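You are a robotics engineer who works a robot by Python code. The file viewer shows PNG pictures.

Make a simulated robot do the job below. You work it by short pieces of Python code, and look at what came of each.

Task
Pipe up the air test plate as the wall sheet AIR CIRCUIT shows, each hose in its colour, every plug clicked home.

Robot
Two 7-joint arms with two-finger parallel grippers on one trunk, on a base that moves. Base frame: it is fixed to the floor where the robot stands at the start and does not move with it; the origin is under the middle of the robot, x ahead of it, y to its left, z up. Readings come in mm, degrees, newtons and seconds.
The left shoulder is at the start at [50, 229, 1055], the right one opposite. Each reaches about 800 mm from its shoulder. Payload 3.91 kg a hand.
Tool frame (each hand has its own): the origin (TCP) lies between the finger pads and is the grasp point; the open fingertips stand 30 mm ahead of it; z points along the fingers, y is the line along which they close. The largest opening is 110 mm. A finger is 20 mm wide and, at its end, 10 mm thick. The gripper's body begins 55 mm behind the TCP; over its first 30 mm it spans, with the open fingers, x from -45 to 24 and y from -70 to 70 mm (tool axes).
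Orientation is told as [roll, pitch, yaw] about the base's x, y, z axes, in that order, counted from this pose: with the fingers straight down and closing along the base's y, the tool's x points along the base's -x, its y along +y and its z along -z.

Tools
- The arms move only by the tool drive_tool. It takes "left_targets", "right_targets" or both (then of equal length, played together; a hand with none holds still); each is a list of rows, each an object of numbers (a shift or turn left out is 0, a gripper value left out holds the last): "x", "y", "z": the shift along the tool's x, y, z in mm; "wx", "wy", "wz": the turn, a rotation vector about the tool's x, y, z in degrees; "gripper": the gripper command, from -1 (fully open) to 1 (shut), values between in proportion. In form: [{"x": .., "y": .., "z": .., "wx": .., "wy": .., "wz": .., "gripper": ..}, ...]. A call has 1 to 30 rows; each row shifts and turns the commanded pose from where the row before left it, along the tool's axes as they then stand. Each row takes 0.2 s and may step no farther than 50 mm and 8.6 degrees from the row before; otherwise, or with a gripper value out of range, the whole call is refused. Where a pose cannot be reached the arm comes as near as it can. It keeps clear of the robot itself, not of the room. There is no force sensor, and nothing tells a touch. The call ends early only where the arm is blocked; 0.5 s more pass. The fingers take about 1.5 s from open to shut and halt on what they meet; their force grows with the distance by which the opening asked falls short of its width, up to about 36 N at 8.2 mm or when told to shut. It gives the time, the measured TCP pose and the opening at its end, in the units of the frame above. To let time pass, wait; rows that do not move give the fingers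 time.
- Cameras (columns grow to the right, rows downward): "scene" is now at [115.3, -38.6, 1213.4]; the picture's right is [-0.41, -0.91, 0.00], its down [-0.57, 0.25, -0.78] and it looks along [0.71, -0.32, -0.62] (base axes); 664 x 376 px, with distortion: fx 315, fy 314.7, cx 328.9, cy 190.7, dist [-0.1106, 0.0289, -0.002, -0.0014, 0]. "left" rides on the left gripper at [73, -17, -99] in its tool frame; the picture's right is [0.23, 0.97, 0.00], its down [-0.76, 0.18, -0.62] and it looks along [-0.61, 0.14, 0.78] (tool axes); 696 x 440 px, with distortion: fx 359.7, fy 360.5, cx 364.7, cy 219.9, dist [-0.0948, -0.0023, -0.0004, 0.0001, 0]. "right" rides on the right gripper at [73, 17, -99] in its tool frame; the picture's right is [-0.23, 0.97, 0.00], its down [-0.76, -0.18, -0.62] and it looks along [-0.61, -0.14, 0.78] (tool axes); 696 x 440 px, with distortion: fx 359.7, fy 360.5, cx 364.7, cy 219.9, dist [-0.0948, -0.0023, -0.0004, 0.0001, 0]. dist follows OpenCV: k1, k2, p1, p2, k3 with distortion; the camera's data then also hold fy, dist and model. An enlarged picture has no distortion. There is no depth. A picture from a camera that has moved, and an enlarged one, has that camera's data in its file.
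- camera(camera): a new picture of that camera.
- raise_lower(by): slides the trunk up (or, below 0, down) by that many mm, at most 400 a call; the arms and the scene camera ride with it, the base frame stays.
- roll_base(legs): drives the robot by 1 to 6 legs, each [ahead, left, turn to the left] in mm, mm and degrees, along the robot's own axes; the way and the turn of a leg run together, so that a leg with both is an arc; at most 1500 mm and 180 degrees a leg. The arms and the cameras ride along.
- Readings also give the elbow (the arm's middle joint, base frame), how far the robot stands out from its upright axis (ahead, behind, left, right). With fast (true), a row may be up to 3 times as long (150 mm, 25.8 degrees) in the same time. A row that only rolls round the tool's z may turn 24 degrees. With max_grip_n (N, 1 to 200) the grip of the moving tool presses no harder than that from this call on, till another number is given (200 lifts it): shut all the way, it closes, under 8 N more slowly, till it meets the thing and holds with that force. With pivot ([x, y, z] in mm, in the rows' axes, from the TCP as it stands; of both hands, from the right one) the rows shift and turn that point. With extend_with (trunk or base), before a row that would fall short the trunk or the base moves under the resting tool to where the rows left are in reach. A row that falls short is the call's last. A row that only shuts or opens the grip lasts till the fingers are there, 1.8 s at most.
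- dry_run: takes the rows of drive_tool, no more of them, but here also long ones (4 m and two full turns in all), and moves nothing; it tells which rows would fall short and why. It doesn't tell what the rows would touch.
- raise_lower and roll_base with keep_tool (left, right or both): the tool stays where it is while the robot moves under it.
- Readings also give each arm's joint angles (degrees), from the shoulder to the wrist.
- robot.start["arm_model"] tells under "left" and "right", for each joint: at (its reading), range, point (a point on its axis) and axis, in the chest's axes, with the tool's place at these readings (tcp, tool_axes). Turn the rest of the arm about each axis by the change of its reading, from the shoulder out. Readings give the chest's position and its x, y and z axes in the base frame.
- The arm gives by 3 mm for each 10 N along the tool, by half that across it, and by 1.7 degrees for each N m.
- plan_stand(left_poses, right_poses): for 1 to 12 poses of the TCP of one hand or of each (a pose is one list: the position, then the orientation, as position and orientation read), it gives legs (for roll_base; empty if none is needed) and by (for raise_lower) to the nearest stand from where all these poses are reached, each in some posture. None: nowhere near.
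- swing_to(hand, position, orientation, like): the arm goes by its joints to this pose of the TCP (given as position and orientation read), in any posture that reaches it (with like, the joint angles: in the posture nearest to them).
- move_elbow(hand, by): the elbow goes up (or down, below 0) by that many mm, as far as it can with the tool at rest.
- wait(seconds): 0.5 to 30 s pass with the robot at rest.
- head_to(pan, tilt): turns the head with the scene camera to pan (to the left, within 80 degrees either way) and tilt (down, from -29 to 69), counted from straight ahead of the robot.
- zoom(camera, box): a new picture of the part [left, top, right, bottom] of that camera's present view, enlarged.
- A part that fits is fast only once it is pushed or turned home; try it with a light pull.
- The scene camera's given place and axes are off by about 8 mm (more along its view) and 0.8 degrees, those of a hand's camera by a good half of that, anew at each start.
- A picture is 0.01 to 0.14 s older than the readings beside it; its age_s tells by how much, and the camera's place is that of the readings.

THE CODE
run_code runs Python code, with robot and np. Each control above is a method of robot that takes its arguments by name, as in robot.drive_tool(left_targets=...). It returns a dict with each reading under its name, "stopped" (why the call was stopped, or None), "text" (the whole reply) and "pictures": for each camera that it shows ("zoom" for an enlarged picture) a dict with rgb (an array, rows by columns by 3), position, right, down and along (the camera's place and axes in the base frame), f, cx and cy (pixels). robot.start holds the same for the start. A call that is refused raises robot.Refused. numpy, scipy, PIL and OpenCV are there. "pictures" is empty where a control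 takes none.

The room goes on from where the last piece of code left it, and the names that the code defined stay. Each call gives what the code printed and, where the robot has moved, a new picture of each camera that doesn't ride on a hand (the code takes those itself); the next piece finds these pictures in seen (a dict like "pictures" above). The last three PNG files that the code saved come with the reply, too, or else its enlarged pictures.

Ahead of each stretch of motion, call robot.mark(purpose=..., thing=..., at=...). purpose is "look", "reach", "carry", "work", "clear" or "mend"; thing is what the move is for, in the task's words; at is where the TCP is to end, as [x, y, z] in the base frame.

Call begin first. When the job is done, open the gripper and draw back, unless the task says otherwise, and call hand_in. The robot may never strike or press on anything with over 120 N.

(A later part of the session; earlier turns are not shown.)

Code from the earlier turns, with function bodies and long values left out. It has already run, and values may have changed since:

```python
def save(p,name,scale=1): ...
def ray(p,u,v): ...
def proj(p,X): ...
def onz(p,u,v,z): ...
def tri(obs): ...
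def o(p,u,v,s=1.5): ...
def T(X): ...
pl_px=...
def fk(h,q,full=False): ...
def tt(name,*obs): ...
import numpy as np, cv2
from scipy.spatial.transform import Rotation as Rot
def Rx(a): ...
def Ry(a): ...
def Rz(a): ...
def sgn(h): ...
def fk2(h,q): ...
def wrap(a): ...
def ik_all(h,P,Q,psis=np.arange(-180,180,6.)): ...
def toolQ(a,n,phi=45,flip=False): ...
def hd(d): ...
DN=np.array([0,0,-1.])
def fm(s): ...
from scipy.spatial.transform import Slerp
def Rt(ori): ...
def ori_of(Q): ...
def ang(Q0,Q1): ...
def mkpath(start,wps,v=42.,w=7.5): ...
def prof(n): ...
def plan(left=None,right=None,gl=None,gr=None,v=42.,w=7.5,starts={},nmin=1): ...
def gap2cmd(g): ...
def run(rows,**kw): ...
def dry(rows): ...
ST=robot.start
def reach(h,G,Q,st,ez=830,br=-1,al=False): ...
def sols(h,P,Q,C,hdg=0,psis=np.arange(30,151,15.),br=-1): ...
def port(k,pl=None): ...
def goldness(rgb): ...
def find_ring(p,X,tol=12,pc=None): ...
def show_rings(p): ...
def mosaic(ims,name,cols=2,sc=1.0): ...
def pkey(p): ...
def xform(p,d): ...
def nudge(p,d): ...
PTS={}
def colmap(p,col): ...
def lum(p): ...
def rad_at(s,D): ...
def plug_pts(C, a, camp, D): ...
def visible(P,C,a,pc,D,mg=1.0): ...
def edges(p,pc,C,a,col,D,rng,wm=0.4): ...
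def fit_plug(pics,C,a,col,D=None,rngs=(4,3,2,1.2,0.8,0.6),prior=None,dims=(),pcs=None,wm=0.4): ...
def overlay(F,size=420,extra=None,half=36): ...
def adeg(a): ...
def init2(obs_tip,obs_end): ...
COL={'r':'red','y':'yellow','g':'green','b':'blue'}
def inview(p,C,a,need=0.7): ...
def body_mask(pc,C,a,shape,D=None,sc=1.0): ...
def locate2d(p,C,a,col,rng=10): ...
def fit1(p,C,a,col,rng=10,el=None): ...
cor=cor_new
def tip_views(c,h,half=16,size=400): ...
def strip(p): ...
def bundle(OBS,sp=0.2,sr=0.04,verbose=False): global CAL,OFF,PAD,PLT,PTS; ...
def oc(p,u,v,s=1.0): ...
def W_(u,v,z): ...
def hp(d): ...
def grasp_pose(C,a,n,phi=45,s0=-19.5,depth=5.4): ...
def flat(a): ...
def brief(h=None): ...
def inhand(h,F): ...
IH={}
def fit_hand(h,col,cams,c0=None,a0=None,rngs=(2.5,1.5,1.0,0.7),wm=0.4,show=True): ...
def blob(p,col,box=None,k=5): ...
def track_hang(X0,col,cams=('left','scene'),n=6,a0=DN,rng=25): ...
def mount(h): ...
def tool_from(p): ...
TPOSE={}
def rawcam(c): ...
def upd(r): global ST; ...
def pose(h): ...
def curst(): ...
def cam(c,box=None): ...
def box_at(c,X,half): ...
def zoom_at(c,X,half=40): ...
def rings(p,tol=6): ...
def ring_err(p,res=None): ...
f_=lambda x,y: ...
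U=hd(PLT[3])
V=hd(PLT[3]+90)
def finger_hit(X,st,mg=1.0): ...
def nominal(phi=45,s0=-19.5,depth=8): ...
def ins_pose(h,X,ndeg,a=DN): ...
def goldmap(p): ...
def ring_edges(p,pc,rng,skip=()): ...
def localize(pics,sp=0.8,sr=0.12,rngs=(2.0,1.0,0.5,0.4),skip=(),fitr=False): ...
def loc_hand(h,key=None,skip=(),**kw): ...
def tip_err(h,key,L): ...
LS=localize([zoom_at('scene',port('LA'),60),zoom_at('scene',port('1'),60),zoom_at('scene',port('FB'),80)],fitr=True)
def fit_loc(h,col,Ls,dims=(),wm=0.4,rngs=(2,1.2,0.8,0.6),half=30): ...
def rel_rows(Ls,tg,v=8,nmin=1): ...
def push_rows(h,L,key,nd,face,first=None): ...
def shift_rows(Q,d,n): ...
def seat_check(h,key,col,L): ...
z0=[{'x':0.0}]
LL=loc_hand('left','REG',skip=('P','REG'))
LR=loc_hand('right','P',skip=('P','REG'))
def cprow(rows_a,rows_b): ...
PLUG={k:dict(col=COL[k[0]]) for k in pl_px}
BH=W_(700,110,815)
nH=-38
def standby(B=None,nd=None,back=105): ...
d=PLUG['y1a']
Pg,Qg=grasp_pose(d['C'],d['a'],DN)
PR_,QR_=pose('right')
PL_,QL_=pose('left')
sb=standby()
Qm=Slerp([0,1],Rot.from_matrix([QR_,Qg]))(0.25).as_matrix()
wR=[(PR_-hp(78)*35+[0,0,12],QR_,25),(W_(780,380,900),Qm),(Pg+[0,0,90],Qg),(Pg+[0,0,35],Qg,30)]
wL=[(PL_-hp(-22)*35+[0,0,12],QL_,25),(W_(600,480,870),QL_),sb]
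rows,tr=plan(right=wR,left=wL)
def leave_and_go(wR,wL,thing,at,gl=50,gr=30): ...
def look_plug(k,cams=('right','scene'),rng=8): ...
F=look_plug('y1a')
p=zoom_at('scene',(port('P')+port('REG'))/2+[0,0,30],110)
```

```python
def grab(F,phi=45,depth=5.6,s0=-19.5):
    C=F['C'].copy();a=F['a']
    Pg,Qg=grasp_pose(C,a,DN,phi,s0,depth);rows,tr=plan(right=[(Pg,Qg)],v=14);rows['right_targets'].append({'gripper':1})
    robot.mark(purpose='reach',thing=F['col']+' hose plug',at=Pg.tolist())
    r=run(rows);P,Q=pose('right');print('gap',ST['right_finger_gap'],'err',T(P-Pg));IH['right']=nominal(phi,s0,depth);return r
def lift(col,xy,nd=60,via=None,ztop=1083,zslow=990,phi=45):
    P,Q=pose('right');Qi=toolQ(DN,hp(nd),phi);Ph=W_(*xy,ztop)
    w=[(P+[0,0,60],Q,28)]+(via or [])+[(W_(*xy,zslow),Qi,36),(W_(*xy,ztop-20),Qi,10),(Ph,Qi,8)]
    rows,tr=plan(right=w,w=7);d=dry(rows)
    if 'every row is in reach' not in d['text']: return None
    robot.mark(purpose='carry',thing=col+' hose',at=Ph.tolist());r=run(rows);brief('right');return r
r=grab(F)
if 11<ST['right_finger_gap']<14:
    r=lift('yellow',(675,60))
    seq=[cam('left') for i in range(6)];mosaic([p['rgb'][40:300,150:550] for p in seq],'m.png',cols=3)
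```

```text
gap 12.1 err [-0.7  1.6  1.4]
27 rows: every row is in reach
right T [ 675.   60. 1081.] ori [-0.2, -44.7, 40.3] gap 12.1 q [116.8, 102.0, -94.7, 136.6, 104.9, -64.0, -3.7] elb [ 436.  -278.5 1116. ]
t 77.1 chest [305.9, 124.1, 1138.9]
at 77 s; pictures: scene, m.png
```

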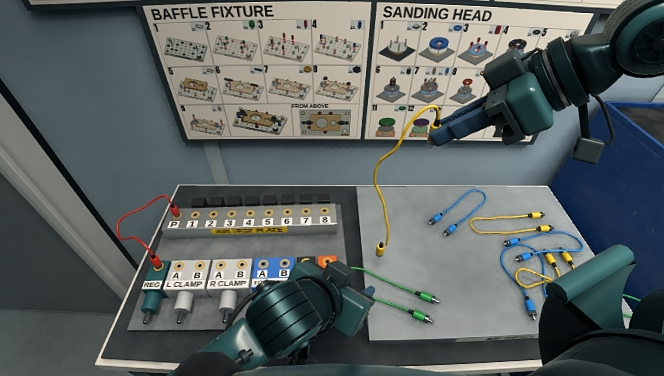

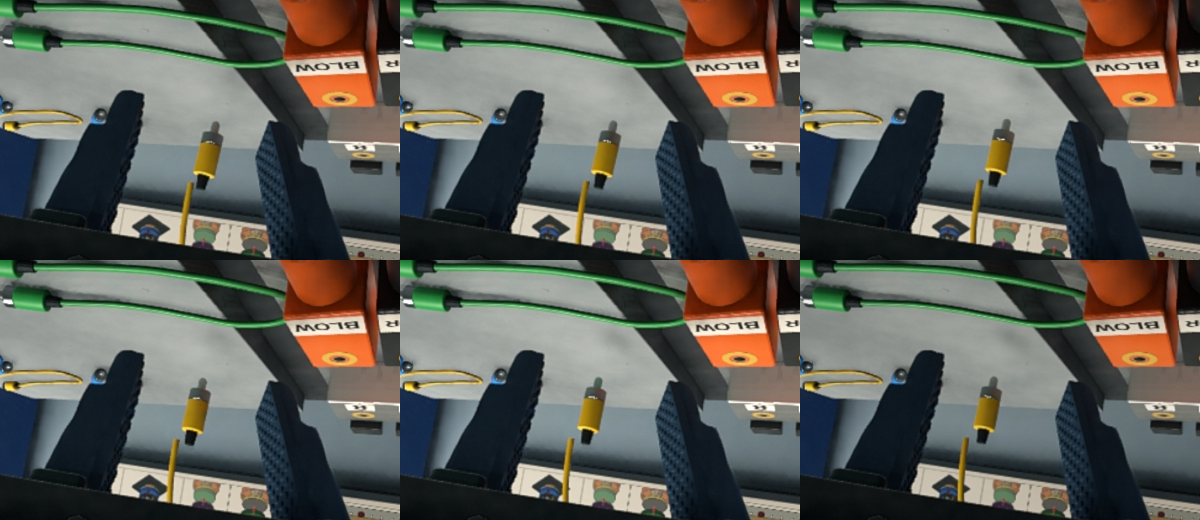

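```python
def settle(col,X0,first=6,tol=0.25):
    r=upd(robot.wait(seconds=first))
    for i in range(8):
        b=box_at('left',X0,45);cs=[]
        for j in range(3):
            p=cam('left',b);C1,s=locate2d(p,X0+17*DN,DN,col,40);cs.append(C1)
        d=np.linalg.norm(np.array(cs)-cs[0],axis=1).max();print('t',ST['t'],'moved',round(d,2),round(s,2))
        if d<tol: return cs[-1]-17*DN
        r=upd(robot.wait(seconds=4))
    return cs[-1]-17*DN
X=settle('yellow',BH)
Bm,aB,out=track_hang(X,'yellow',n=1,rng=35)
FA=fit_hand('right','yellow',['right','scene'])
mosaic(overlay(out[-1][2])+overlay(FA),'m.png',cols=4)
```

```text
t 85.0 moved 0.0 0.83
[678.1 119.  815.9] [ 4.  -1.5] [0.83, 0.86] [0.1, 0.1] [(36, 36, 0.07), (44, 44, 0.12)]
in hand C [8.38, -0.03, 39.9] phi 45.6 side -0.0 s0 -20.1 depth 5.8 q [(9, 9, 0.08), (16, 16, 0.11)] sd [0.07, 0.05, 0.05, 0.27, 0.28]
at 85 s; pictures: scene, m.png
```

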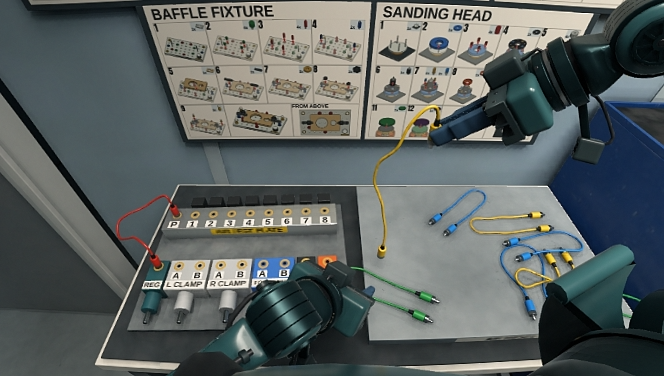

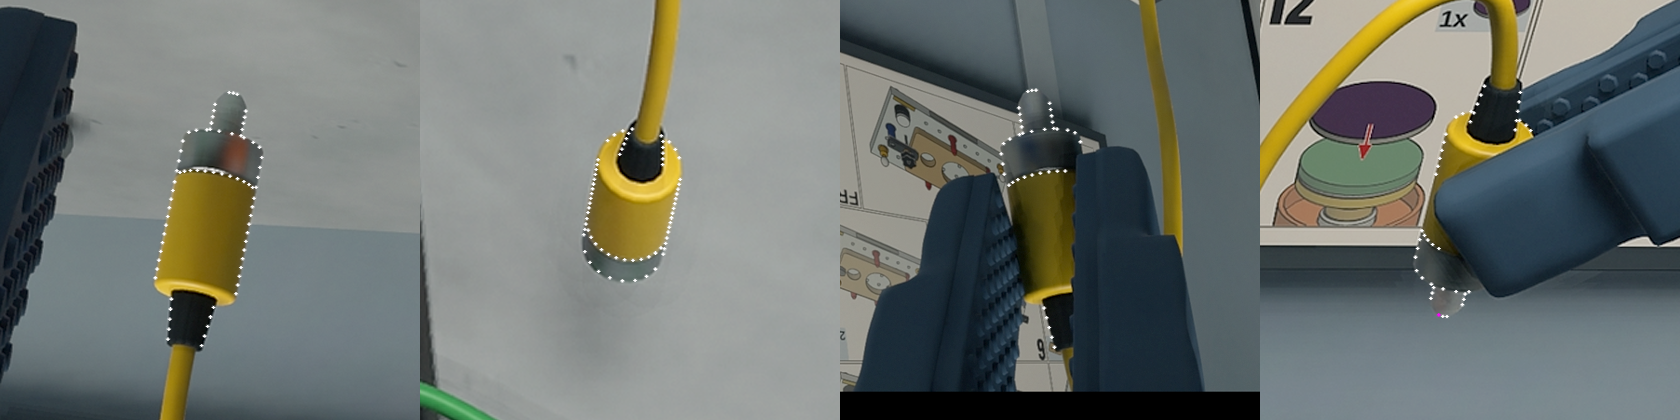

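```python
def take_B(Bm,aB,col,nd=None,depth=8,s0=-19.5):
    n=hp(nH if nd is None else nd);Pg,Qg=grasp_pose(Bm+17*aB,aB,n,45,s0,depth)
    rows,tr=plan(left=[(Pg-n*35,Qg,30),(Pg,Qg,14)]);rows['left_targets'].append({'gripper':1})
    robot.mark(purpose='reach',thing='free plug of the %s hose'%col,at=Pg.tolist())
    r=run(rows);print('gap',ST['left_finger_gap'],'err',T(pose('left')[0]-Pg));IH['left']=nominal(45,s0,depth);return 11<ST['left_finger_gap']<14
def carry_plan(vk,dk,nr=78,nl=-22,front=0,face=14,show=False,zb=45,fr=0.65,zr=45):
    PR_,QR_=pose('right');PL_,QL_=pose('left');hr=ins_pose('right',port(vk)+[0,0,face],nr);hl=ins_pose('left',port(dk)+[0,0,face],nl)
    if front: wl=[(PL_+[0,0,zb]-U*max(0,T(PL_)[0]-T(hl[0])[0]+front),QL_),(hl[0]+[0,0,25]-U*front,hl[1]),(hl[0]+[0,0,15],hl[1],25),(*hl,14)]
    else: wl=[(PL_+[0,0,zb],QL_),(hl[0]+[0,0,25],hl[1]),(*hl,14)]
    rows,tr=plan(right=[(PR_*(1-fr)+hr[0]*fr+[0,0,zr],hr[1]),(hr[0]+[0,0,35],hr[1]),(*hr,14)],left=wl,v=38)
    d=dry(rows)
    ds=[]
    for (a_,qa),(b_,qb) in zip(tr['right'],tr['left']):
        A=a_+qa@IH['right'][0];B=b_+qb@IH['left'][0];ds.append(round(np.linalg.norm(A-B)))
        if show: print(T(A),T(B),ds[-1])
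    print('plug distance',ds);return rows,hr,'every row is in reach' in d['text']
def measure(vk,dk,col,fit=True,skip=(),scene=True):
    global LR,LL,LS
    LR=loc_hand('right',vk,skip=skip);LL=loc_hand('left',dk,skip=skip);ims=[]
    if fit:
        Ls={'right':LR,'left':LL}
        if scene:
            LS=localize([cam('scene',[135,195,255,305]),cam('scene',[235,195,355,305])],skip=skip);Ls['scene']=LS;print('scene',LS['x'].round(2).tolist(),len(LS['ports']))
        for h,k in(('right',vk),('left',dk)):
            old=IH[h];F=fit_loc(h,col,Ls);ims+=overlay(F,size=340,extra=[port(k)],half=32);FIT[h]=F;print('   change',(F['ih'][0]-old[0]).round(2).tolist())
    tip_err('right',vk,LR);tip_err('left',dk,LL);return ims
FIT={}
if take_B(Bm,aB,'yellow'):
    rows,hr,ok=carry_plan('1','LB')
    if ok:
        robot.mark(purpose='carry',thing='yellow hose to ports 1 and L CLAMP B',at=hr[0].tolist());r=run(rows);brief()
        ims=measure('1','LB','yellow',skip=('P','REG'));mosaic(ims,'m.png',cols=3)
```

```text
gap 12.2 err [-0.1  0.3 -0.6]
17 rows: every row is in reach
plug distance [233, 201, 177, 166, 157, 149, 143, 138, 134, 129, 127, 128, 132, 136, 135, 135, 135]
left T [665.1 462.9 831.9] ori [0.3, -45.1, -42.3] gap 12.3 q [28.8, 37.2, -48.7, 112.0, 36.8, -56.5, 12.9] elb [283.8 664.3 923.6]
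right T [809.6 476.3 833.8] ori [-0.2, -45.7, 58.1] gap 12.1 q [77.0, 11.1, -102.7, 59.6, 98.9, -25.6, -16.8] elb [ 663.2   81.8 1066.1]
t 91.2 chest [306.6, 122.9, 1140.4]
right loc: dTCP [-1.97, -1.53, 0.57] rot [-0.08, -0.02, -0.01] sd [0.04, 0.05, 0.04] ['1', '2', '3', 'LA'] 396 0.2 [0.03, 0.02]
left loc: dTCP [0.41, 0.57, 0.41] rot [-0.02, -0.06, 0.05] sd [0.04, 0.03, 0.02] ['1', '5', '6', 'BLOW', 'FA', 'FB', 'LA', 'LB', 'MOTOR', 'RA', 'RB'] 1200 0.2 [-0.0, 0.02]
scene [-0.49, -0.14, 0.07, 0.0, -0.02, -0.02] 13
right in hand C [7.96, -0.1, 41.05] phi 45.6 side -0.1 s0 -20.6 depth 4.7 q [(9, 9, 0.05), (15, 15, 0.07), (5, 5, 0.11)] sd [0.08, 0.04, 0.04, 0.27, 0.22] {}
   change [-0.42, -0.07, 1.15]
left in hand C [9.12, -0.27, 39.05] phi 45.4 side -0.4 s0 -20.0 depth 7.0 q [(0, 0, None), (10, 10, 0.07), (7, 7, 0.09)] sd [0.18, 0.12, 0.06, 0.94, 0.28] {}
   change [-0.32, -0.27, 0.92]
right 1 tip-port [0.53, 0.27, 9.56] face 18.46 tilt [0.2, 0.0]
left LB tip-port [1.36, -0.52, 7.85] face 16.75 tilt [0.4, 0.2]
at 91 s; pictures: scene, m.png
```

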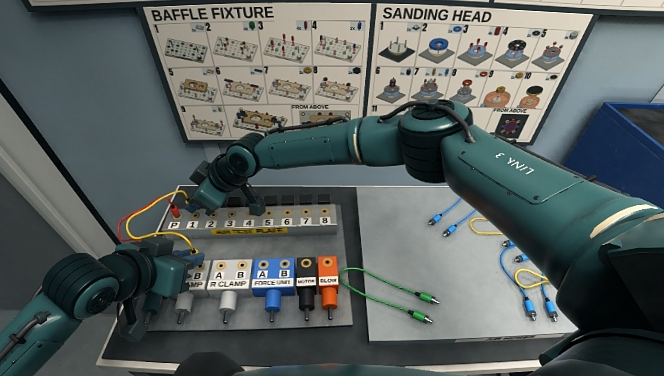

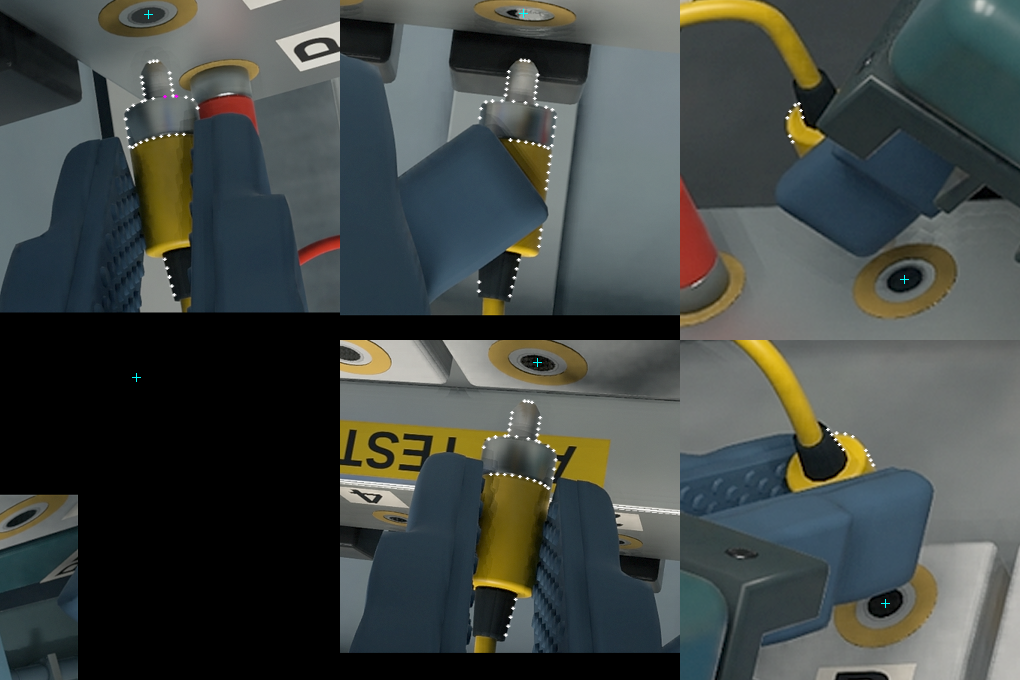

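```python
CMD={};HIST={'left':[],'right':[]}
_run0=run
def run(rows,**kw):
    for k,rs in rows.items():
        h=k.split('_')[0]
        if h not in CMD: CMD[h]=pose(h)
        P,Q=CMD[h]
        for x in rs:
            P=P+Q@np.array([x.get(c,0) for c in 'xyz']);Q=Q@Rot.from_rotvec(np.radians([x.get(c,0) for c in('wx','wy','wz')])).as_matrix()
        CMD[h]=(P,Q)
    r=_run0(rows,**kw)
    for k in rows:
        h=k.split('_')[0];P,Q=pose(h);Pc,Qc=CMD[h];HIST[h].append((ST['t'],T(P-Pc),np.degrees(Rot.from_matrix(Qc.T@Q).as_rotvec())))
    return r
def rows_to(L,poses):
    rows=[];P0,Q0=L['P'],L['Q']
    for P,Q in poses:
        d=Q0.T@(P-P0);rv=np.degrees(Rot.from_matrix(Q0.T@Q).as_rotvec());rows.append(dict(zip(('x','y','z','wx','wy','wz'),map(float,np.r_[d,rv]))));P0,Q0=P,Q
    return rows
def enter(vk,dk,col,nr=78,nl=-22,face=3.0):
    rows={}
    for h,k,nd,L in(('right',vk,nr,LR),('left',dk,nl,LL)):
        P1,Q1=ins_pose(h,port(k),nd);f0=(L['P']+L['Q']@IH[h][0])[2]-port(k)[2];f1=max(min(f0,13.5),f0-4)
        rows[h+'_targets']=rows_to(L,[(P1+[0,0,z],Q1) for z in(f1,min(f1,11.5),9.5,7.5,5.2,face)])
    robot.mark(purpose='work',thing='press the %s hose plugs into %s and %s'%(col,vk,dk),at=ins_pose('right',port(vk),nr)[0].tolist())
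    return run(rows)
def check(vk,dk,col,name='m.png'):
    global LR,LL
    sk=tuple(DONE)+(vk,dk)
    LR=loc_hand('right',vk,skip=sk);er=tip_err('right',vk,LR);F1=seat_check('right',vk,col,LR)
    LL=loc_hand('left',dk,skip=sk);el=tip_err('left',dk,LL);F2=seat_check('left',dk,col,LL)
    mosaic([(255*(L['pics'][3]['rgb'][40:,150:550]/255.)**0.7).astype(np.uint8) for L in(LR,LL)],name);print('gaps',ST['right_finger_gap'],ST['left_finger_gap']);return er,el
DONE=['P','REG']
for h in FIT: IH[h]=FIT[h]['ih']
r=enter('1','LB','yellow');er,el=check('1','LB','yellow')
```

```text
right loc: dTCP [-1.09, -2.49, 0.07] rot [-0.05, -0.1, 0.02] sd [0.05, 0.09, 0.04] ['2', '3', 'LA'] 328 0.21 [0.03, 0.02]
right 1 tip-port [-0.01, 0.2, -3.01] face 5.89 tilt [0.4, 0.4]
right 1 seen face [-0.11, 0.01, 5.85] [ 0.3 -0. ] [(9, 9, 0.05)] slip -0.04
left loc: dTCP [-1.0, -0.4, 0.21] rot [-0.02, -0.02, -0.0] sd [0.05, 0.04, 0.02] ['5', '6', 'BLOW', 'FA', 'FB', 'LA', 'MOTOR', 'RA', 'RB'] 787 0.18 [-0.02, 0.02]
left LB tip-port [-0.02, 0.05, -2.71] face 6.19 tilt [0.4, -0.5]
left LB seen face [-0.03, 0.07, 6.1] [ 0.1 -0.3] [(10, 10, 0.07)] slip -0.08
gaps 12.1 12.3
at 93 s; pictures: scene, m.png
```

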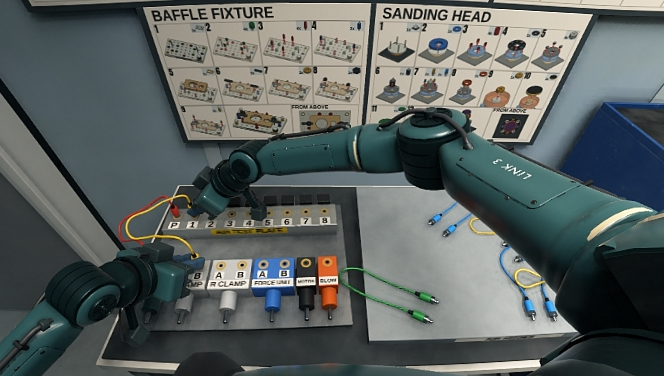

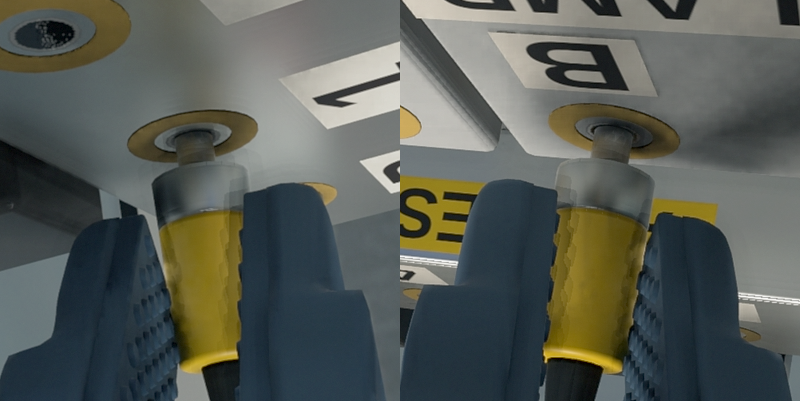

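```python
def press(vk,dk,col,nr=78,nl=-22,down=13.0,up=13.0,hands=('right','left'),lead=0.6):
    rows={}
    for h,nd,L in(('right',nr,LR),('left',nl,LL)):
        if h in hands: rows[h+'_targets']=shift_rows(L['Q'],DN*down+hp(nd)*lead,5)+[{'x':0.0}]*2+shift_rows(L['Q'],-DN*up-hp(nd)*lead,3)
    robot.mark(purpose='work',thing='press the %s hose plugs home and pull lightly'%col,at=ins_pose('right',port(vk),nr)[0].tolist())
    return run(rows)
r=press('1','LB','yellow');er,el=check('1','LB','yellow')
print(HIST)
```

```text
right loc: dTCP [-0.52, -1.43, 0.71] rot [0.13, -0.06, -0.11] sd [0.07, 0.13, 0.04] ['2', '3', 'LA'] 294 0.22 [0.04, 0.01]
right 1 tip-port [0.08, 0.58, -9.42] face -0.52 tilt [0.1, 0.1]
right 1 seen face [-0.11, -0.08, 0.02] [0.9 2. ] [(9, 9, 0.03)] slip 0.54
left loc: dTCP [-1.02, -0.14, 0.06] rot [-0.28, -0.22, 0.03] sd [0.06, 0.04, 0.02] ['5', 'FA', 'FB', 'LA', 'MOTOR', 'RA', 'RB'] 699 0.17 [-0.02, 0.01]
left LB tip-port [0.07, 0.02, -9.45] face -0.55 tilt [-0.3, -0.7]
left LB seen face [-0.27, 0.15, 0.21] [ 3.9 -1.9] [(10, 10, 0.07)] slip 0.76
gaps 12.1 12.3
{'left': [(92.8, array([0.7, 1.3, 2.9]), array([-0.1, -0.6,  0.1])), (95.1, array([ 1.4,  1.1, -3.4]), array([ 0.2,  0.4, -0.1]))], 'right': [(92.8, array([-1.2,  0.8,  3.2]), array([ 0.2, -0.4, -0. ])), (95.1, array([-1.5,  0.4, -3.7]), array([ 0.1,  0.1, -0. ]))]}
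at 95 s; pictures: scene, m.png
```

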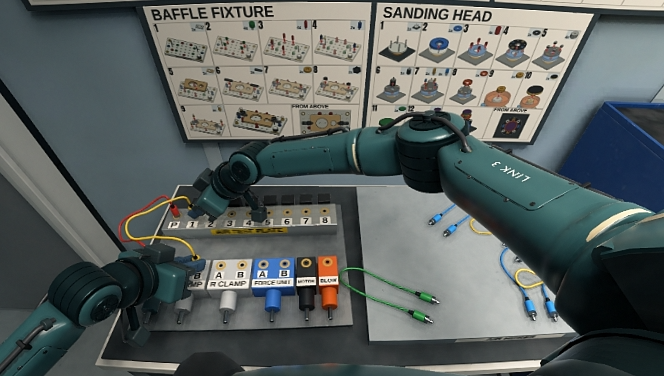

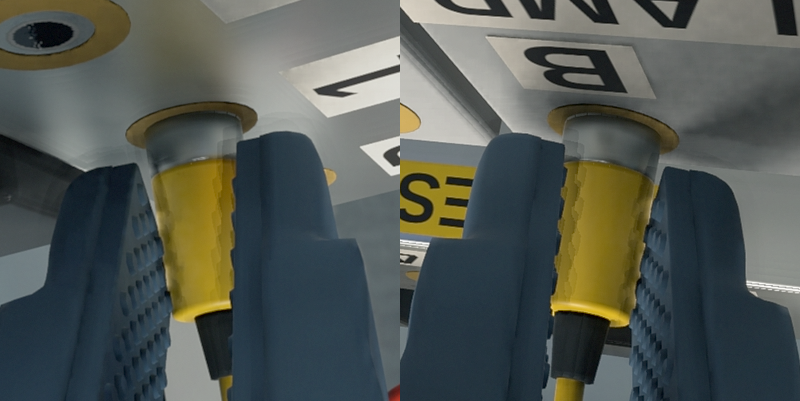

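```python
DONE+=['1','LB']
def hand_pts(h,P,Q,gap=30):
    s=-1 if h=='left' else 1;g=gap/2
    tips=[(x,y,30) for x in(-10,10) for y in(-g-10,g+10)]
    body=[(x,y,z) for x in(-45,24) for y in(-70,0,70) for z in(-55,-100)]
    camh=[np.array([81,19*s,-110])+np.array(d)*20 for d in[(1,0,0),(-1,0,0),(0,1,0),(0,-1,0),(0,0,1),(0,0,-1),(.7,0,.7),(.7,0,-.7)]]
    wr=[np.array([0,0,-190.])+np.array(d)*45 for d in[(1,0,0),(-1,0,0),(0,1,0),(0,-1,0),(0,0,-1),(.7,0,-.7),(-.7,0,-.7),(0,.7,-.7),(0,-.7,-.7)]]
    return {k:np.array([T(P+Q@np.array(x,float)) for x in v]) for k,v in(('tips',tips),('body',body),('cam',camh),('wrist',wr))}
def surf(X):
    u,v=X[:,0],X[:,1];z=np.where((u>500)&(u<960),731,0.)
    z=np.where((v<160)&(v>-380)&(u>515)&(u<915),758,z);z=np.where((v>178)&(v<590)&(u>580)&(u<885),np.where(u>825,795,782),z);return z
def clearance(tr,vb=True):
    out={}
    for h,ps in tr.items():
        m={}
        for i,(P,Q) in enumerate(ps):
            for k,X in hand_pts(h,P,Q).items():
                for nm,val in((k+'_z',(X[:,2]-surf(X)).min()),('wall',(974+0.05*X[:,1]-X[:,0]).min()),('cab',np.maximum(np.maximum(X[:,1]+396+0.06*(X[:,0]-476),X[:,2]-982),440-X[:,0]).min())):
                    if nm not in m or val<m[nm][0]: m[nm]=(round(val),i)
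        print(h,m)
    if len(tr)==2:
        print('hands',min((round(np.linalg.norm(np.concatenate(list(hand_pts('left',*a).values()))[:,None]-np.concatenate(list(hand_pts('right',*b).values()))[None],axis=2).min()),i) for i,(a,b) in enumerate(zip(tr['left'],tr['right']))))
def sl(Qa,Qb,t): return Slerp([0,1],Rot.from_matrix([Qa,Qb]))(t).as_matrix()
def next_plan(k,nr=78,nl=-22,phi=45,sb=None,t1=0.15,hi=95,show=False,extra=None):
    d=PLUG[k];Pg,Qg=grasp_pose(d['C'],d['a'],DN,phi,-19.5,5.6);PR_,QR_=pose('right');PL_,QL_=pose('left');sb=sb or standby()
    wR=[(PR_-hp(nr)*35+[0,0,10],QR_,25),(PR_-hp(nr)*70-V*50+[0,0,75],sl(QR_,Qg,t1))]+(extra or [])+[(Pg+[0,0,hi],Qg),(Pg+[0,0,35],Qg,30)]
    l1=PL_-hp(nl)*35+[0,0,10];l2=T(l1);wL=[(l1,QL_,25),(W_(600,l2[1]-25 if l2[1]>260 else l2[1],862),QL_),sb]
    rows,tr=plan(right=wR,left=wL);dry(rows);clearance(tr)
    if show:
        for (a_,qa),(b_,qb) in zip(tr['right'],tr['left']): print(T(a_),T(a_+qa@[85,20,-112]),T(a_-190*qa[:,2]),'|',T(b_))
    print([(round(s[0]),int(s[1]),T(s[3]+ST['chest position']).round().tolist()) for s in sols('right',Pg,Qg,ST['chest position'],-0.3,np.arange(60,151,30.))])
    return wR,wL,Pg
wR,wL,Pg=next_plan('b1b',show=True)
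```

```text
25 rows: every row is in reach
left {'tips_z': (6, 0), 'wall': (301, 0), 'cab': (537, 24), 'body_z': (56, 0), 'cam_z': (86, 0), 'wrist_z': (188, 0)}
right {'tips_z': (-5, 0), 'wall': (80, 24), 'cab': (205, 22), 'body_z': (44, 0), 'cam_z': (35, 0), 'wrist_z': (137, 0)}
hands (61, 0)
[805.5 466.1 817.9] [756.8 333.9 835.6] [777.1 333.5 951. ] | [661.  466.8 816.2]
[801.8 447.1 824.7] [752.2 315.3 843. ] [773.5 314.9 958.2] | [654.  469.6 818.4]
[798.4 420.8 840.9] [743.  292.1 864. ] [771.  291.8 977.7] | [645.3 472.7 821.4]
[796.  392.5 862.7] [732.2 269.5 893.9] [ 770.6  268.5 1004.4] | [636.4 473.5 826.1]
[793.7 364.6 882.4] [722.8 248.1 922.2] [ 771.2  245.5 1028.7] | [627.3 471.6 832.9]
[791.9 338.4 889.9] [715.3 229.2 938.8] [ 773.2  224.  1040.4] | [617.9 467.  841.7]
[790.5 313.3 889.4] [709.8 212.  947.7] [ 776.3  203.3 1043.7] | [610.1 458.5 850.1]
[789.  288.3 889. ] [705.9 195.3 956.8] [ 780.1  182.3 1046.4] | [604.5 447.5 856.1]
[787.6 263.2 888.5] [703.6 178.9 965.9] [ 784.6  160.9 1048.5] | [601.1 434.3 859.1]
[786.2 238.2 888.1] [702.9 162.7 974.9] [ 789.5  138.9 1050. ] | [600.2 418.9 859.1]
[784.8 213.1 887.6] [703.9 146.5 983.5] [ 794.8  116.5 1050.9] | [600.2 402.6 857.7]
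[783.4 188.1 887.1] [706.5 130.3 991.7] [ 800.4   93.4 1051. ] | [600.3 386.3 856.4]
[781.9 163.  886.7] [710.6 113.8 999.2] [ 806.2   69.8 1050.5] | [600.4 369.9 855. ]
[780.5 137.9 886.2] [ 716.1   96.9 1006. ] [ 812.    45.5 1049.2] | [600.5 353.6 853.6]
[779.1 112.9 885.8] [ 723.    79.4 1011.9] [ 817.8   20.5 1047.3] | [600.6 337.3 852.2]
[777.7  87.8 885.3] [ 731.    61.3 1016.8] [ 823.4   -5.1 1044.6] | [600.6 321.  850.9]
[776.3  62.8 884.9] [ 740.1   42.5 1020.7] [ 828.7  -31.3 1041.4] | [600.7 304.7 849.5]
[774.8  37.7 884.4] [ 750.    22.7 1023.5] [ 833.5  -58.2 1037.6] | [600.8 288.3 848.1]
[773.4  12.6 884. ] [ 760.6    2.  1025. ] [ 837.8  -85.6 1033.3] | [600.9 272.  846.8]
[772.  -12.4 883.5] [ 771.7  -19.7 1025.3] [ 841.6 -113.6 1028.5] | [600.9 255.7 845.4]
[770.6 -37.5 883.1] [ 783.   -42.5 1024.4] [ 844.6 -142.1 1023.3] | [601.  239.4 844. ]
[769.3 -59.3 878.8] [ 792.9  -63.3 1018.8] [ 846.6 -167.3 1014.7] | [601.1 223.  842.7]
[768.9 -66.8 858. ] [796.3 -70.7 997.3] [ 847.1 -176.   992.4] | [601.2 206.7 841.3]
[768.9 -66.8 834.4] [796.3 -70.7 973.7] [ 847.1 -176.   968.7] | [601.2 193.7 840.2]
[768.9 -66.8 822.5] [796.3 -70.7 961.8] [ 847.1 -176.   956.9] | [601.3 187.1 839.6]
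[(7, 60, [553.0, -167.0, 972.0]), (21, 90, [569.0, -191.0, 1029.0]), (20, 120, [597.0, -185.0, 1085.0])]
at 95 s; pictures: scene
```

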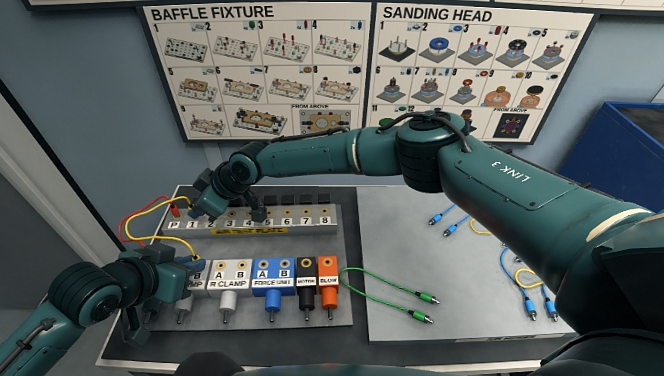

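```python
def surf(X):
    u,v=X[:,0],X[:,1];z=np.where((u>500)&(u<960),731,0.)
    z=np.where((v<160)&(v>-380)&(u>515)&(u<915),758,z);z=np.where((v>178)&(v<590)&(u>580)&(u<885),np.where(u>840,792,782),z);return z
r=leave_and_go(wR,wL,'blue hose plug',Pg)
F=look_plug('b1b');p=zoom_at('scene',(port('1')+port('LB'))/2+[0,0,30],110)
mosaic(overlay(F)+[p['rgb']],'m.png');print(HIST['right'][-1],HIST['left'][-1])
```

```text
left T [598.6 186.  842. ] ori [0.4, -45.3, -58.2] gap 50.3 q [26.7, 4.9, -69.8, 112.9, 12.4, -73.0, 21.8] elb [351.4 508.1 863.7]
right T [770.3 -66.9 821. ] ori [0.6, 45.3, -73.8] gap 30.3 q [81.9, 66.5, -118.6, 58.9, 146.7, -84.4, 48.4] elb [ 589.5 -195.3 1112.7]
t 101.4 chest [305.7, 123.1, 1139.3]
[(array([-0.3,  1.5,  0.1]), 0.91), (array([-0.2,  1.1, -0.3]), 0.9)]
b1b hand view [748.7 -38.1 764.8] was [749.3 -39.4 764.8] [126.3  -0.1] [(36, 36, 0.07)]
(101.4, array([-0.6,  0.4, -4.4]), array([-0.1,  0. , -0.4])) (101.4, array([-1.5,  0.1, -0.4]), array([0.1, 0.1, 0.2]))
at 101 s; pictures: scene, m.png
```

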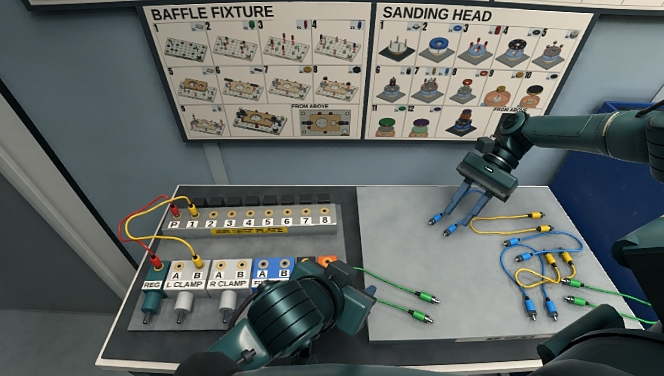

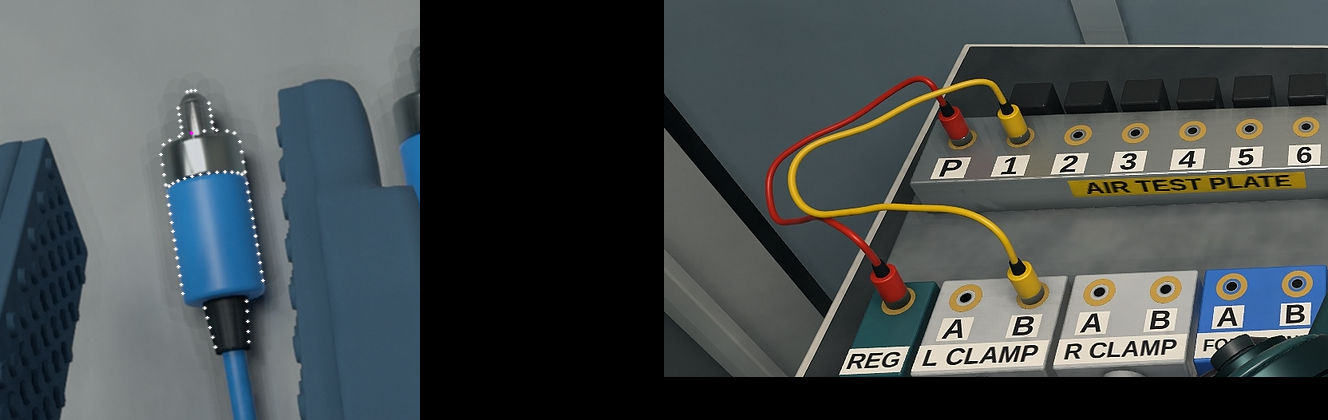

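```python
def hang_measure(col,X0=None):
    global Bm,aB,FA
    X=settle(col,W_(685,115,815) if X0 is None else X0)
    Bm,aB,out=track_hang(X,col,n=1,rng=35)
    FA=fit_hand('right',col,['right','scene'])
    mosaic(overlay(out[-1][2],size=330)+overlay(FA,size=330),'m.png',cols=4)
r=grab(F,depth=6.0)
if 11<ST['right_finger_gap']<14:
    r=lift('blue',(680,55))
    if r: hang_measure('blue')
```

```text
gap 11.9 err [ 0.6 -0.8  1.1]
33 rows: every row is in reach
right T [ 682.3   56.6 1082.8] ori [0.2, -45.0, 39.4] gap 11.9 q [108.0, 102.1, -87.7, 135.3, 106.1, -61.8, -5.5] elb [ 430.7 -283.7 1130. ]
t 110.6 chest [305.9, 123.8, 1141.8]
t 116.7 moved 0.21 0.73
[719.9 110.6 814.9] [-3.3 -0.9] [0.74, 0.83] [0.9, 0.9] [(36, 36, 0.09), (26, 42, 0.3)]
in hand C [8.27, 0.39, 38.87] phi 45.5 side 0.5 s0 -19.2 depth 6.5 q [(9, 9, 0.1), (14, 14, 0.18)] sd [0.09, 0.07, 0.06, 0.32, 0.26]
at 117 s; pictures: scene, m.png
```

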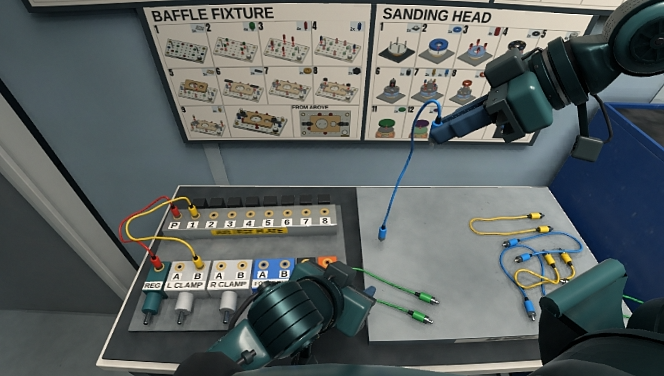

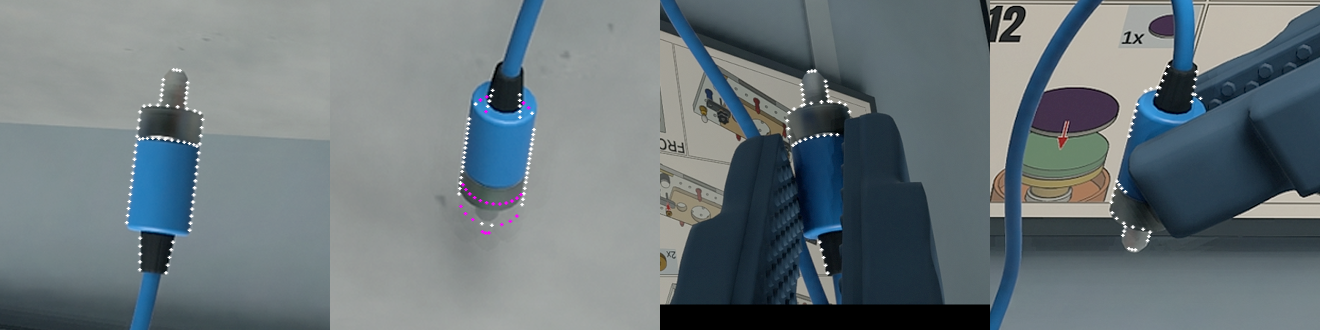

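```python
Bm,aB,out=track_hang(Bm,'blue',n=4,rng=15)
mosaic(overlay(out[-1][2],size=330),'m.png',cols=4)
```

```text
[720.1 110.5 814.9] [-4.1 -0.5] [0.9, 0.86] [0.6, 0.6] [(36, 36, 0.08), (26, 42, 0.3)]
[720.1 110.4 814.8] [-4.  -0.6] [0.91, 0.86] [0.6, 0.6] [(36, 36, 0.08), (26, 42, 0.28)]
[720.2 110.4 814.9] [-3.8 -0.7] [0.91, 0.86] [0.6, 0.6] [(36, 36, 0.08), (26, 42, 0.28)]
[720.1 110.5 814.9] [-4.  -0.5] [0.91, 0.86] [0.6, 0.6] [(36, 36, 0.08), (26, 42, 0.28)]
at 117 s; pictures: m.png
```

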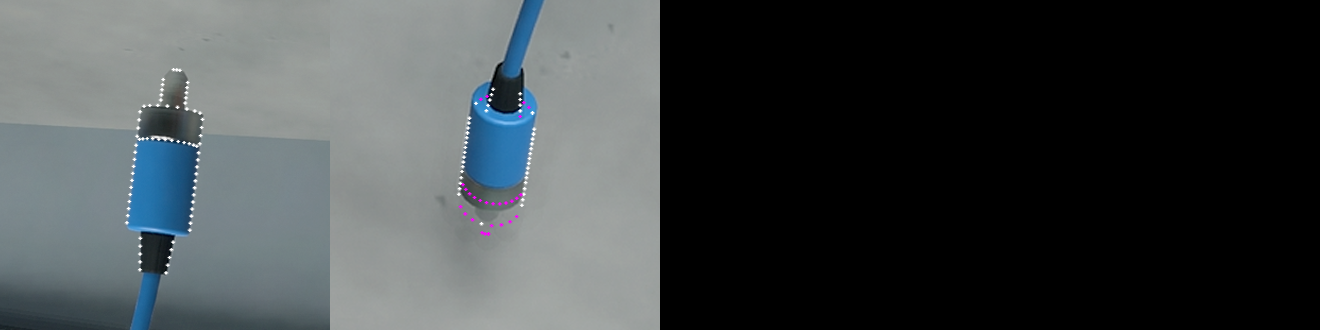

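```python
def loc_scene(skip=None):
    L=localize([cam('scene',[135,195,255,305]),cam('scene',[235,195,355,305])],skip=tuple(DONE) if skip is None else skip,sp=1.2,rngs=(3.5,2,1,.5,.4));print('scene',L['x'].round(2).tolist(),L['ports'],round(L['med'],2));return L
def hang_fit(X0,col,rng=30,a0=DN):
    global LL,LS
    LS=loc_scene();LL=loc_hand('left',skip=tuple(DONE),sp=1.2,rngs=(3.5,2,1,.5,.4));ps=[zoom_at(c,X0,50) for c in('left','scene')];pcs=[nudge(cor(p),L['x']) for p,L in zip(ps,(LL,LS))];obs=[];sc=[]
    for p,pc in zip(ps,pcs):
        C1,s=locate2d(p,X0+17*a0,a0,col,rng);obs.append((pc,*proj(cor(p),C1-17*a0)[0]));sc.append(round(s,2))
    X,e=tri(obs);F=fit_plug(ps,X+17*a0,a0,col,rngs=(3,2,1.2,0.8),wm=0.15,pcs=pcs);Xc=F['C']-17*F['a']
    print('B',T(Xc),T(F['a']*57.3)[:2],sc,e,F['q']);return Xc,F['a'],F
Bm,aB,FBh=hang_fit(Bm,'blue');mosaic(overlay(FBh,size=330),'m.png')
```

```text
scene [-0.39, 0.02, -0.06, -0.01, -0.01, -0.03] ['2', '3', '4', '5', '6', '7', '8', 'FA', 'LA', 'RA', 'RB'] 0.11
left loc: dTCP [0.62, 0.76, 0.24] rot [-0.0, -0.03, 0.02] sd [0.19, 0.2, 0.16] ['BLOW', 'FB', 'MOTOR'] 252 0.38 [-0.04, 0.0]
B [724.5 108.8 814. ] [-6.1  0.6] [0.91, 0.86] [0.1, 0.1] [(36, 36, 0.11), (42, 42, 0.07)]
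at 117 s; pictures: m.png
```

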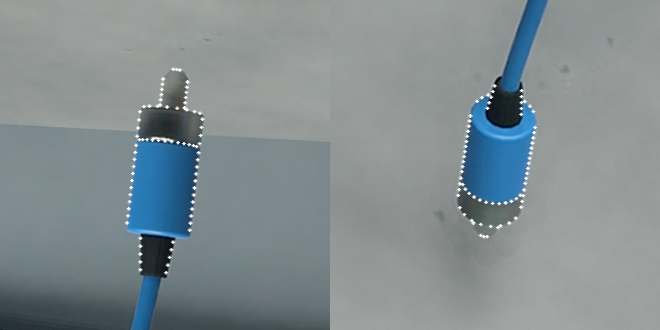

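```python
def hang_fit(X0,col,rng=30,a0=DN):
    global LL,LS
    LS=loc_scene();LL=loc_hand('left',skip=tuple(DONE),sp=1.2,rngs=(3.5,2,1,.5,.4));ps=[zoom_at(c,X0,50) for c in('left','scene')];pcs=[nudge(cor(p),L['x']) for p,L in zip(ps,(LL,LS))];obs=[];sc=[]
    for p,pc in zip(ps,pcs):
        C1,s=locate2d(p,X0+17*a0,a0,col,rng);obs.append((pc,*proj(cor(p),C1-17*a0)[0]));sc.append(round(s,2))
    X,e=tri(obs);F=fit_plug(ps,X+17*a0,a0,col,rngs=(2.5,1.5,1.2,0.8),wm=0.15,pcs=pcs,prior=lambda CC,aa:(CC-17*aa-X)/0.5);Xc=F['C']-17*F['a']
    print('B',T(Xc),'tri',T(X),T(F['a']*57.3)[:2],sc,e,F['q']);TPOSE['left']=(LL['P'],LL['Q']);return Xc,F['a'],F
def hang_measure(col,X0=None):
    global Bm,aB,FA
    X=settle(col,W_(700,115,815) if X0 is None else X0,tol=0.15)
    Bm,aB,Fh=hang_fit(X,col,rng=38)
    FA=fit_hand('right',col,['right','scene'])
    mosaic(overlay(Fh,size=330)+overlay(FA,size=330),'m.png',cols=4)
def to_ports(vk,dk,col,nr=78,nl=-22,**kw):
    rows,hr,ok=carry_plan(vk,dk,nr,nl,face=14.5,**kw)
    if ok:
        robot.mark(purpose='carry',thing='%s hose to ports %s and %s'%(col,vk,dk),at=hr[0].tolist());r=run(rows);brief()
        ims=measure(vk,dk,col,skip=tuple(DONE));mosaic(ims,'m.png',cols=3)
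TPOSE['left']=(LL['P'],LL['Q'])
if take_B(Bm,aB,'blue'): to_ports('2','RA','blue')
```

```text
gap 12.3 err [ 0.8 -0.8  0.3]
17 rows: every row is in reach
plug distance [237, 205, 178, 164, 153, 143, 135, 130, 125, 121, 120, 123, 131, 135, 135, 135, 135]
left T [664.  425.2 829.6] ori [-0.1, -44.6, -41.9] gap 12.3 q [25.0, 29.3, -46.2, 113.2, 30.3, -62.9, 12.9] elb [291.4 627.6 894.9]
right T [805.9 434.9 830.2] ori [-0.1, -45.5, 58.1] gap 11.9 q [75.0, 19.4, -99.3, 68.6, 91.8, -26.9, -13.8] elb [ 670.7   40.9 1060.2]
t 123.4 chest [307.3, 123.0, 1141.4]
right loc: dTCP [-0.52, -1.39, 0.11] rot [-0.03, 0.07, 0.07] sd [0.07, 0.07, 0.05] ['2', '3', '4', 'LA'] 421 0.21 [0.02, 0.02]
left loc: dTCP [-1.2, -0.06, 0.79] rot [-0.04, -0.02, -0.01] sd [0.04, 0.03, 0.02] ['6', '7', 'BLOW', 'FA', 'FB', 'LA', 'MOTOR', 'RA', 'RB'] 859 0.25 [-0.02, 0.04]
scene [-0.37, 0.05, -0.19, -0.01, -0.02, -0.03] 11
right in hand C [6.8, -0.36, 40.61] phi 46.2 side -0.9 s0 -19.5 depth 4.0 q [(9, 9, 0.06), (13, 17, 0.05), (8, 8, 0.16)] sd [0.08, 0.04, 0.04, 0.28, 0.25] {}
   change [-1.46, -0.75, 1.74]
left in hand C [9.19, -0.08, 38.44] phi 44.6 side -0.1 s0 -19.5 depth 7.7 q [(0, 0, None), (10, 10, 0.03), (0, 0, None)] sd [1.07, 0.79, 0.48, 1.02, 0.24] {}
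   change [-0.25, -0.08, 0.3]
right 2 tip-port [-2.54, -1.77, 6.11] face 15.01 tilt [-0.5, -0.1]
left RA tip-port [-1.62, 0.99, 5.84] face 14.74 tilt [-0.3, 0.2]
at 123 s; pictures: scene, m.png
```

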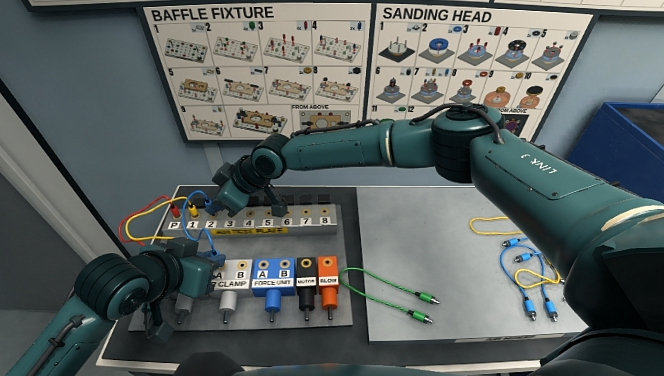

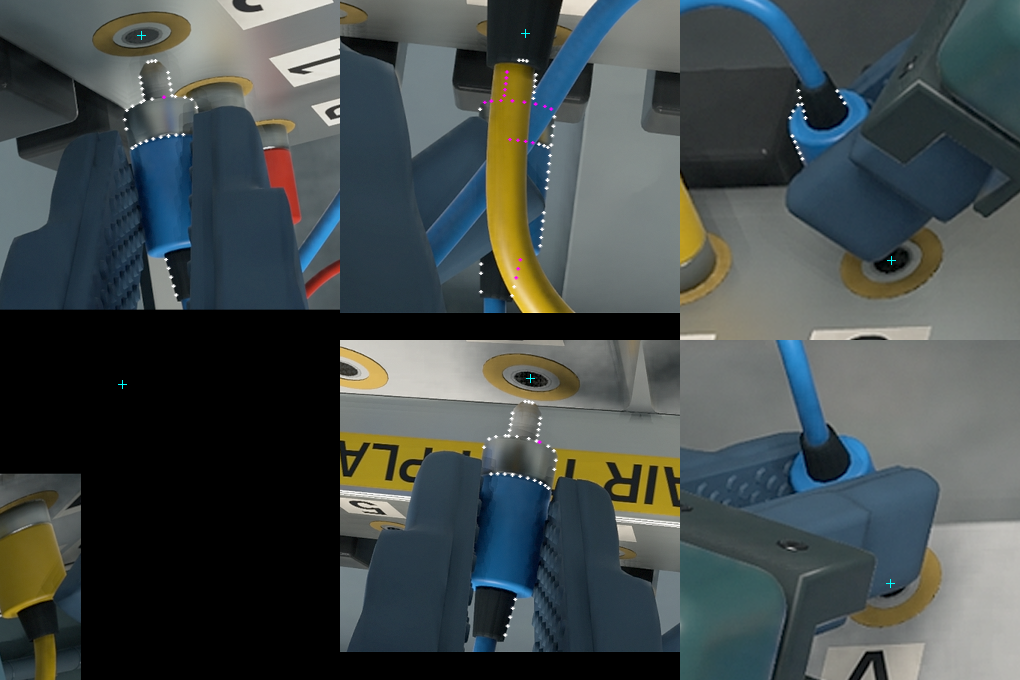

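```python
def finger_hit(X,st,mg=1.0):
    hit=np.zeros(X.shape[:-1],bool)
    for h in('left','right'):
        P=np.array(st[h+'_position']);Q=Rt(st[h+'_orientation']);g=st[h+'_finger_gap']/2;Y=(X-P)@Q;ay=np.abs(Y[...,1]);x=Y[...,0];z=Y[...,2]
        hit|=(np.abs(x)<9.7+mg*0.7)&(z<30+mg*0.7)&(z>-60)&(ay>g-0.3)&(ay<g+np.where(z>13,10.5,17)+mg)
        hit|=(np.abs(x)<20+mg)&(z<-55+mg)&(z>-110)&(ay<66)
        hit|=(np.abs(x)<24+mg)&(z<-76)&(z>-110)&(ay<62)
        hit|=(x<0)&(x>-45)&(z<-68+mg)&(z>-115)&(ay<24)
        hit|=(np.hypot(x,Y[...,1])<38)&(z<-105)&(z>-225)
    return hit
IH['right']=nominal(45.5,-19.3,5.3);IH['left']=nominal()
Fr=fit_loc('right','blue',{'right':LR,'scene':LS});Fl=fit_loc('left','blue',{'left':LL,'scene':LS})
mosaic(overlay(Fr,size=520,half=24)[1:]+overlay(Fl,size=520,half=24)[1:],'m.png',cols=2)
```

```text
right in hand C [6.83, -0.35, 40.52] phi 46.0 side -0.8 s0 -19.4 depth 4.1 q [(9, 9, 0.05), (12, 12, 0.23)] sd [0.16, 0.16, 0.08, 0.3, 0.73] {}
left in hand C [9.29, -0.11, 38.23] phi 44.6 side -0.1 s0 -19.4 depth 8.0 q [(10, 10, 0.03), (7, 7, 0.22)] sd [0.17, 0.11, 0.07, 0.71, 0.23] {}
at 123 s; pictures: m.png
```

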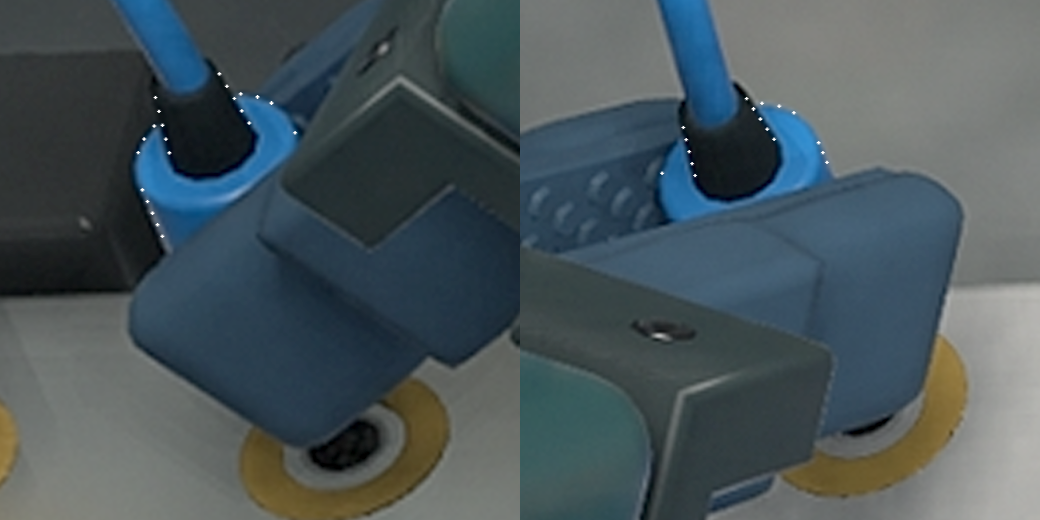

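```python
IH['right']=Fr['ih'];IH['left']=Fl['ih']
r=enter('2','RA','blue');er,el=check('2','RA','blue')
```

```text
right loc: dTCP [-1.05, -0.46, 1.11] rot [-0.07, 0.01, 0.14] sd [0.09, 0.13, 0.05] ['3', '4', 'LA'] 310 0.2 [0.02, 0.01]
right 2 tip-port [-0.06, 0.05, -2.36] face 6.53 tilt [0.9, -0.0]
right 2 seen face [-0.2, 0.02, 6.62] [1.  0.8] [(9, 9, 0.04)] slip 0.09
left loc: dTCP [-0.8, 1.16, -0.15] rot [0.01, 0.03, -0.0] sd [0.04, 0.04, 0.02] ['6', '7', 'BLOW', 'FA', 'FB', 'LA', 'MOTOR', 'RB'] 663 0.25 [-0.05, 0.04]
left RA tip-port [0.49, -0.18, -2.56] face 6.34 tilt [0.4, -0.1]
left RA seen face [-0.11, -0.01, 6.69] [ 1.2 -0.1] [(10, 10, 0.03)] slip 0.34
gaps 11.8 12.3
at 125 s; pictures: scene, m.png
```

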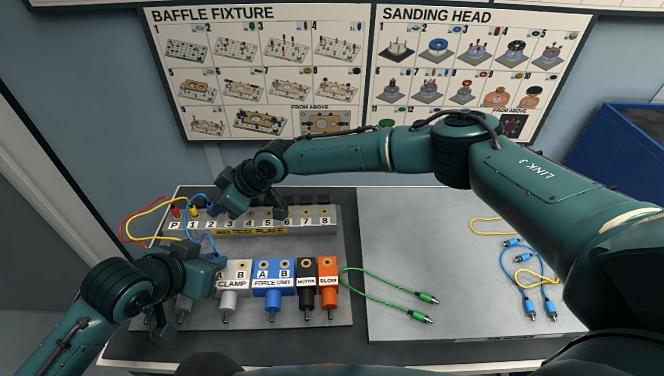

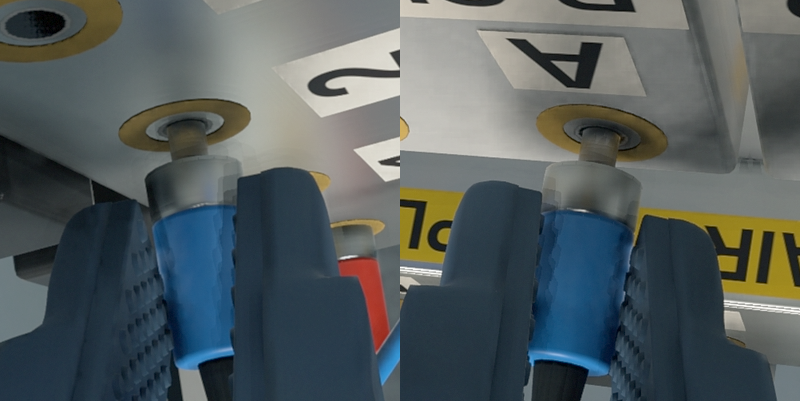

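```python
r=press('2','RA','blue',down=13.5,up=13.0);er,el=check('2','RA','blue')
```

```text
right loc: dTCP [-1.5, -2.4, 0.68] rot [0.13, -0.29, 0.04] sd [0.04, 0.05, 0.03] ['3', '4', '5', 'LA'] 294 0.25 [0.03, 0.02]
right 2 tip-port [-0.01, -0.02, -9.35] face -0.45 tilt [0.8, -0.2]
right 2 seen face [-0.06, -0.09, -0.09] [1.6 2. ] [(8, 8, 0.03)] slip 0.36
left loc: dTCP [-0.13, -0.23, -0.41] rot [-0.3, -0.38, -0.02] sd [0.04, 0.04, 0.02] ['6', '7', 'BLOW', 'FA', 'FB', 'LA', 'MOTOR', 'RB'] 613 0.25 [-0.05, 0.04]
left RA tip-port [0.46, -0.16, -9.51] face -0.61 tilt [0.0, -0.2]
left RA seen face [-0.16, -0.01, -0.05] [ 2.3 -0.7] [(10, 10, 0.06)] slip 0.56
gaps 11.8 12.3
at 127 s; pictures: scene, m.png
```

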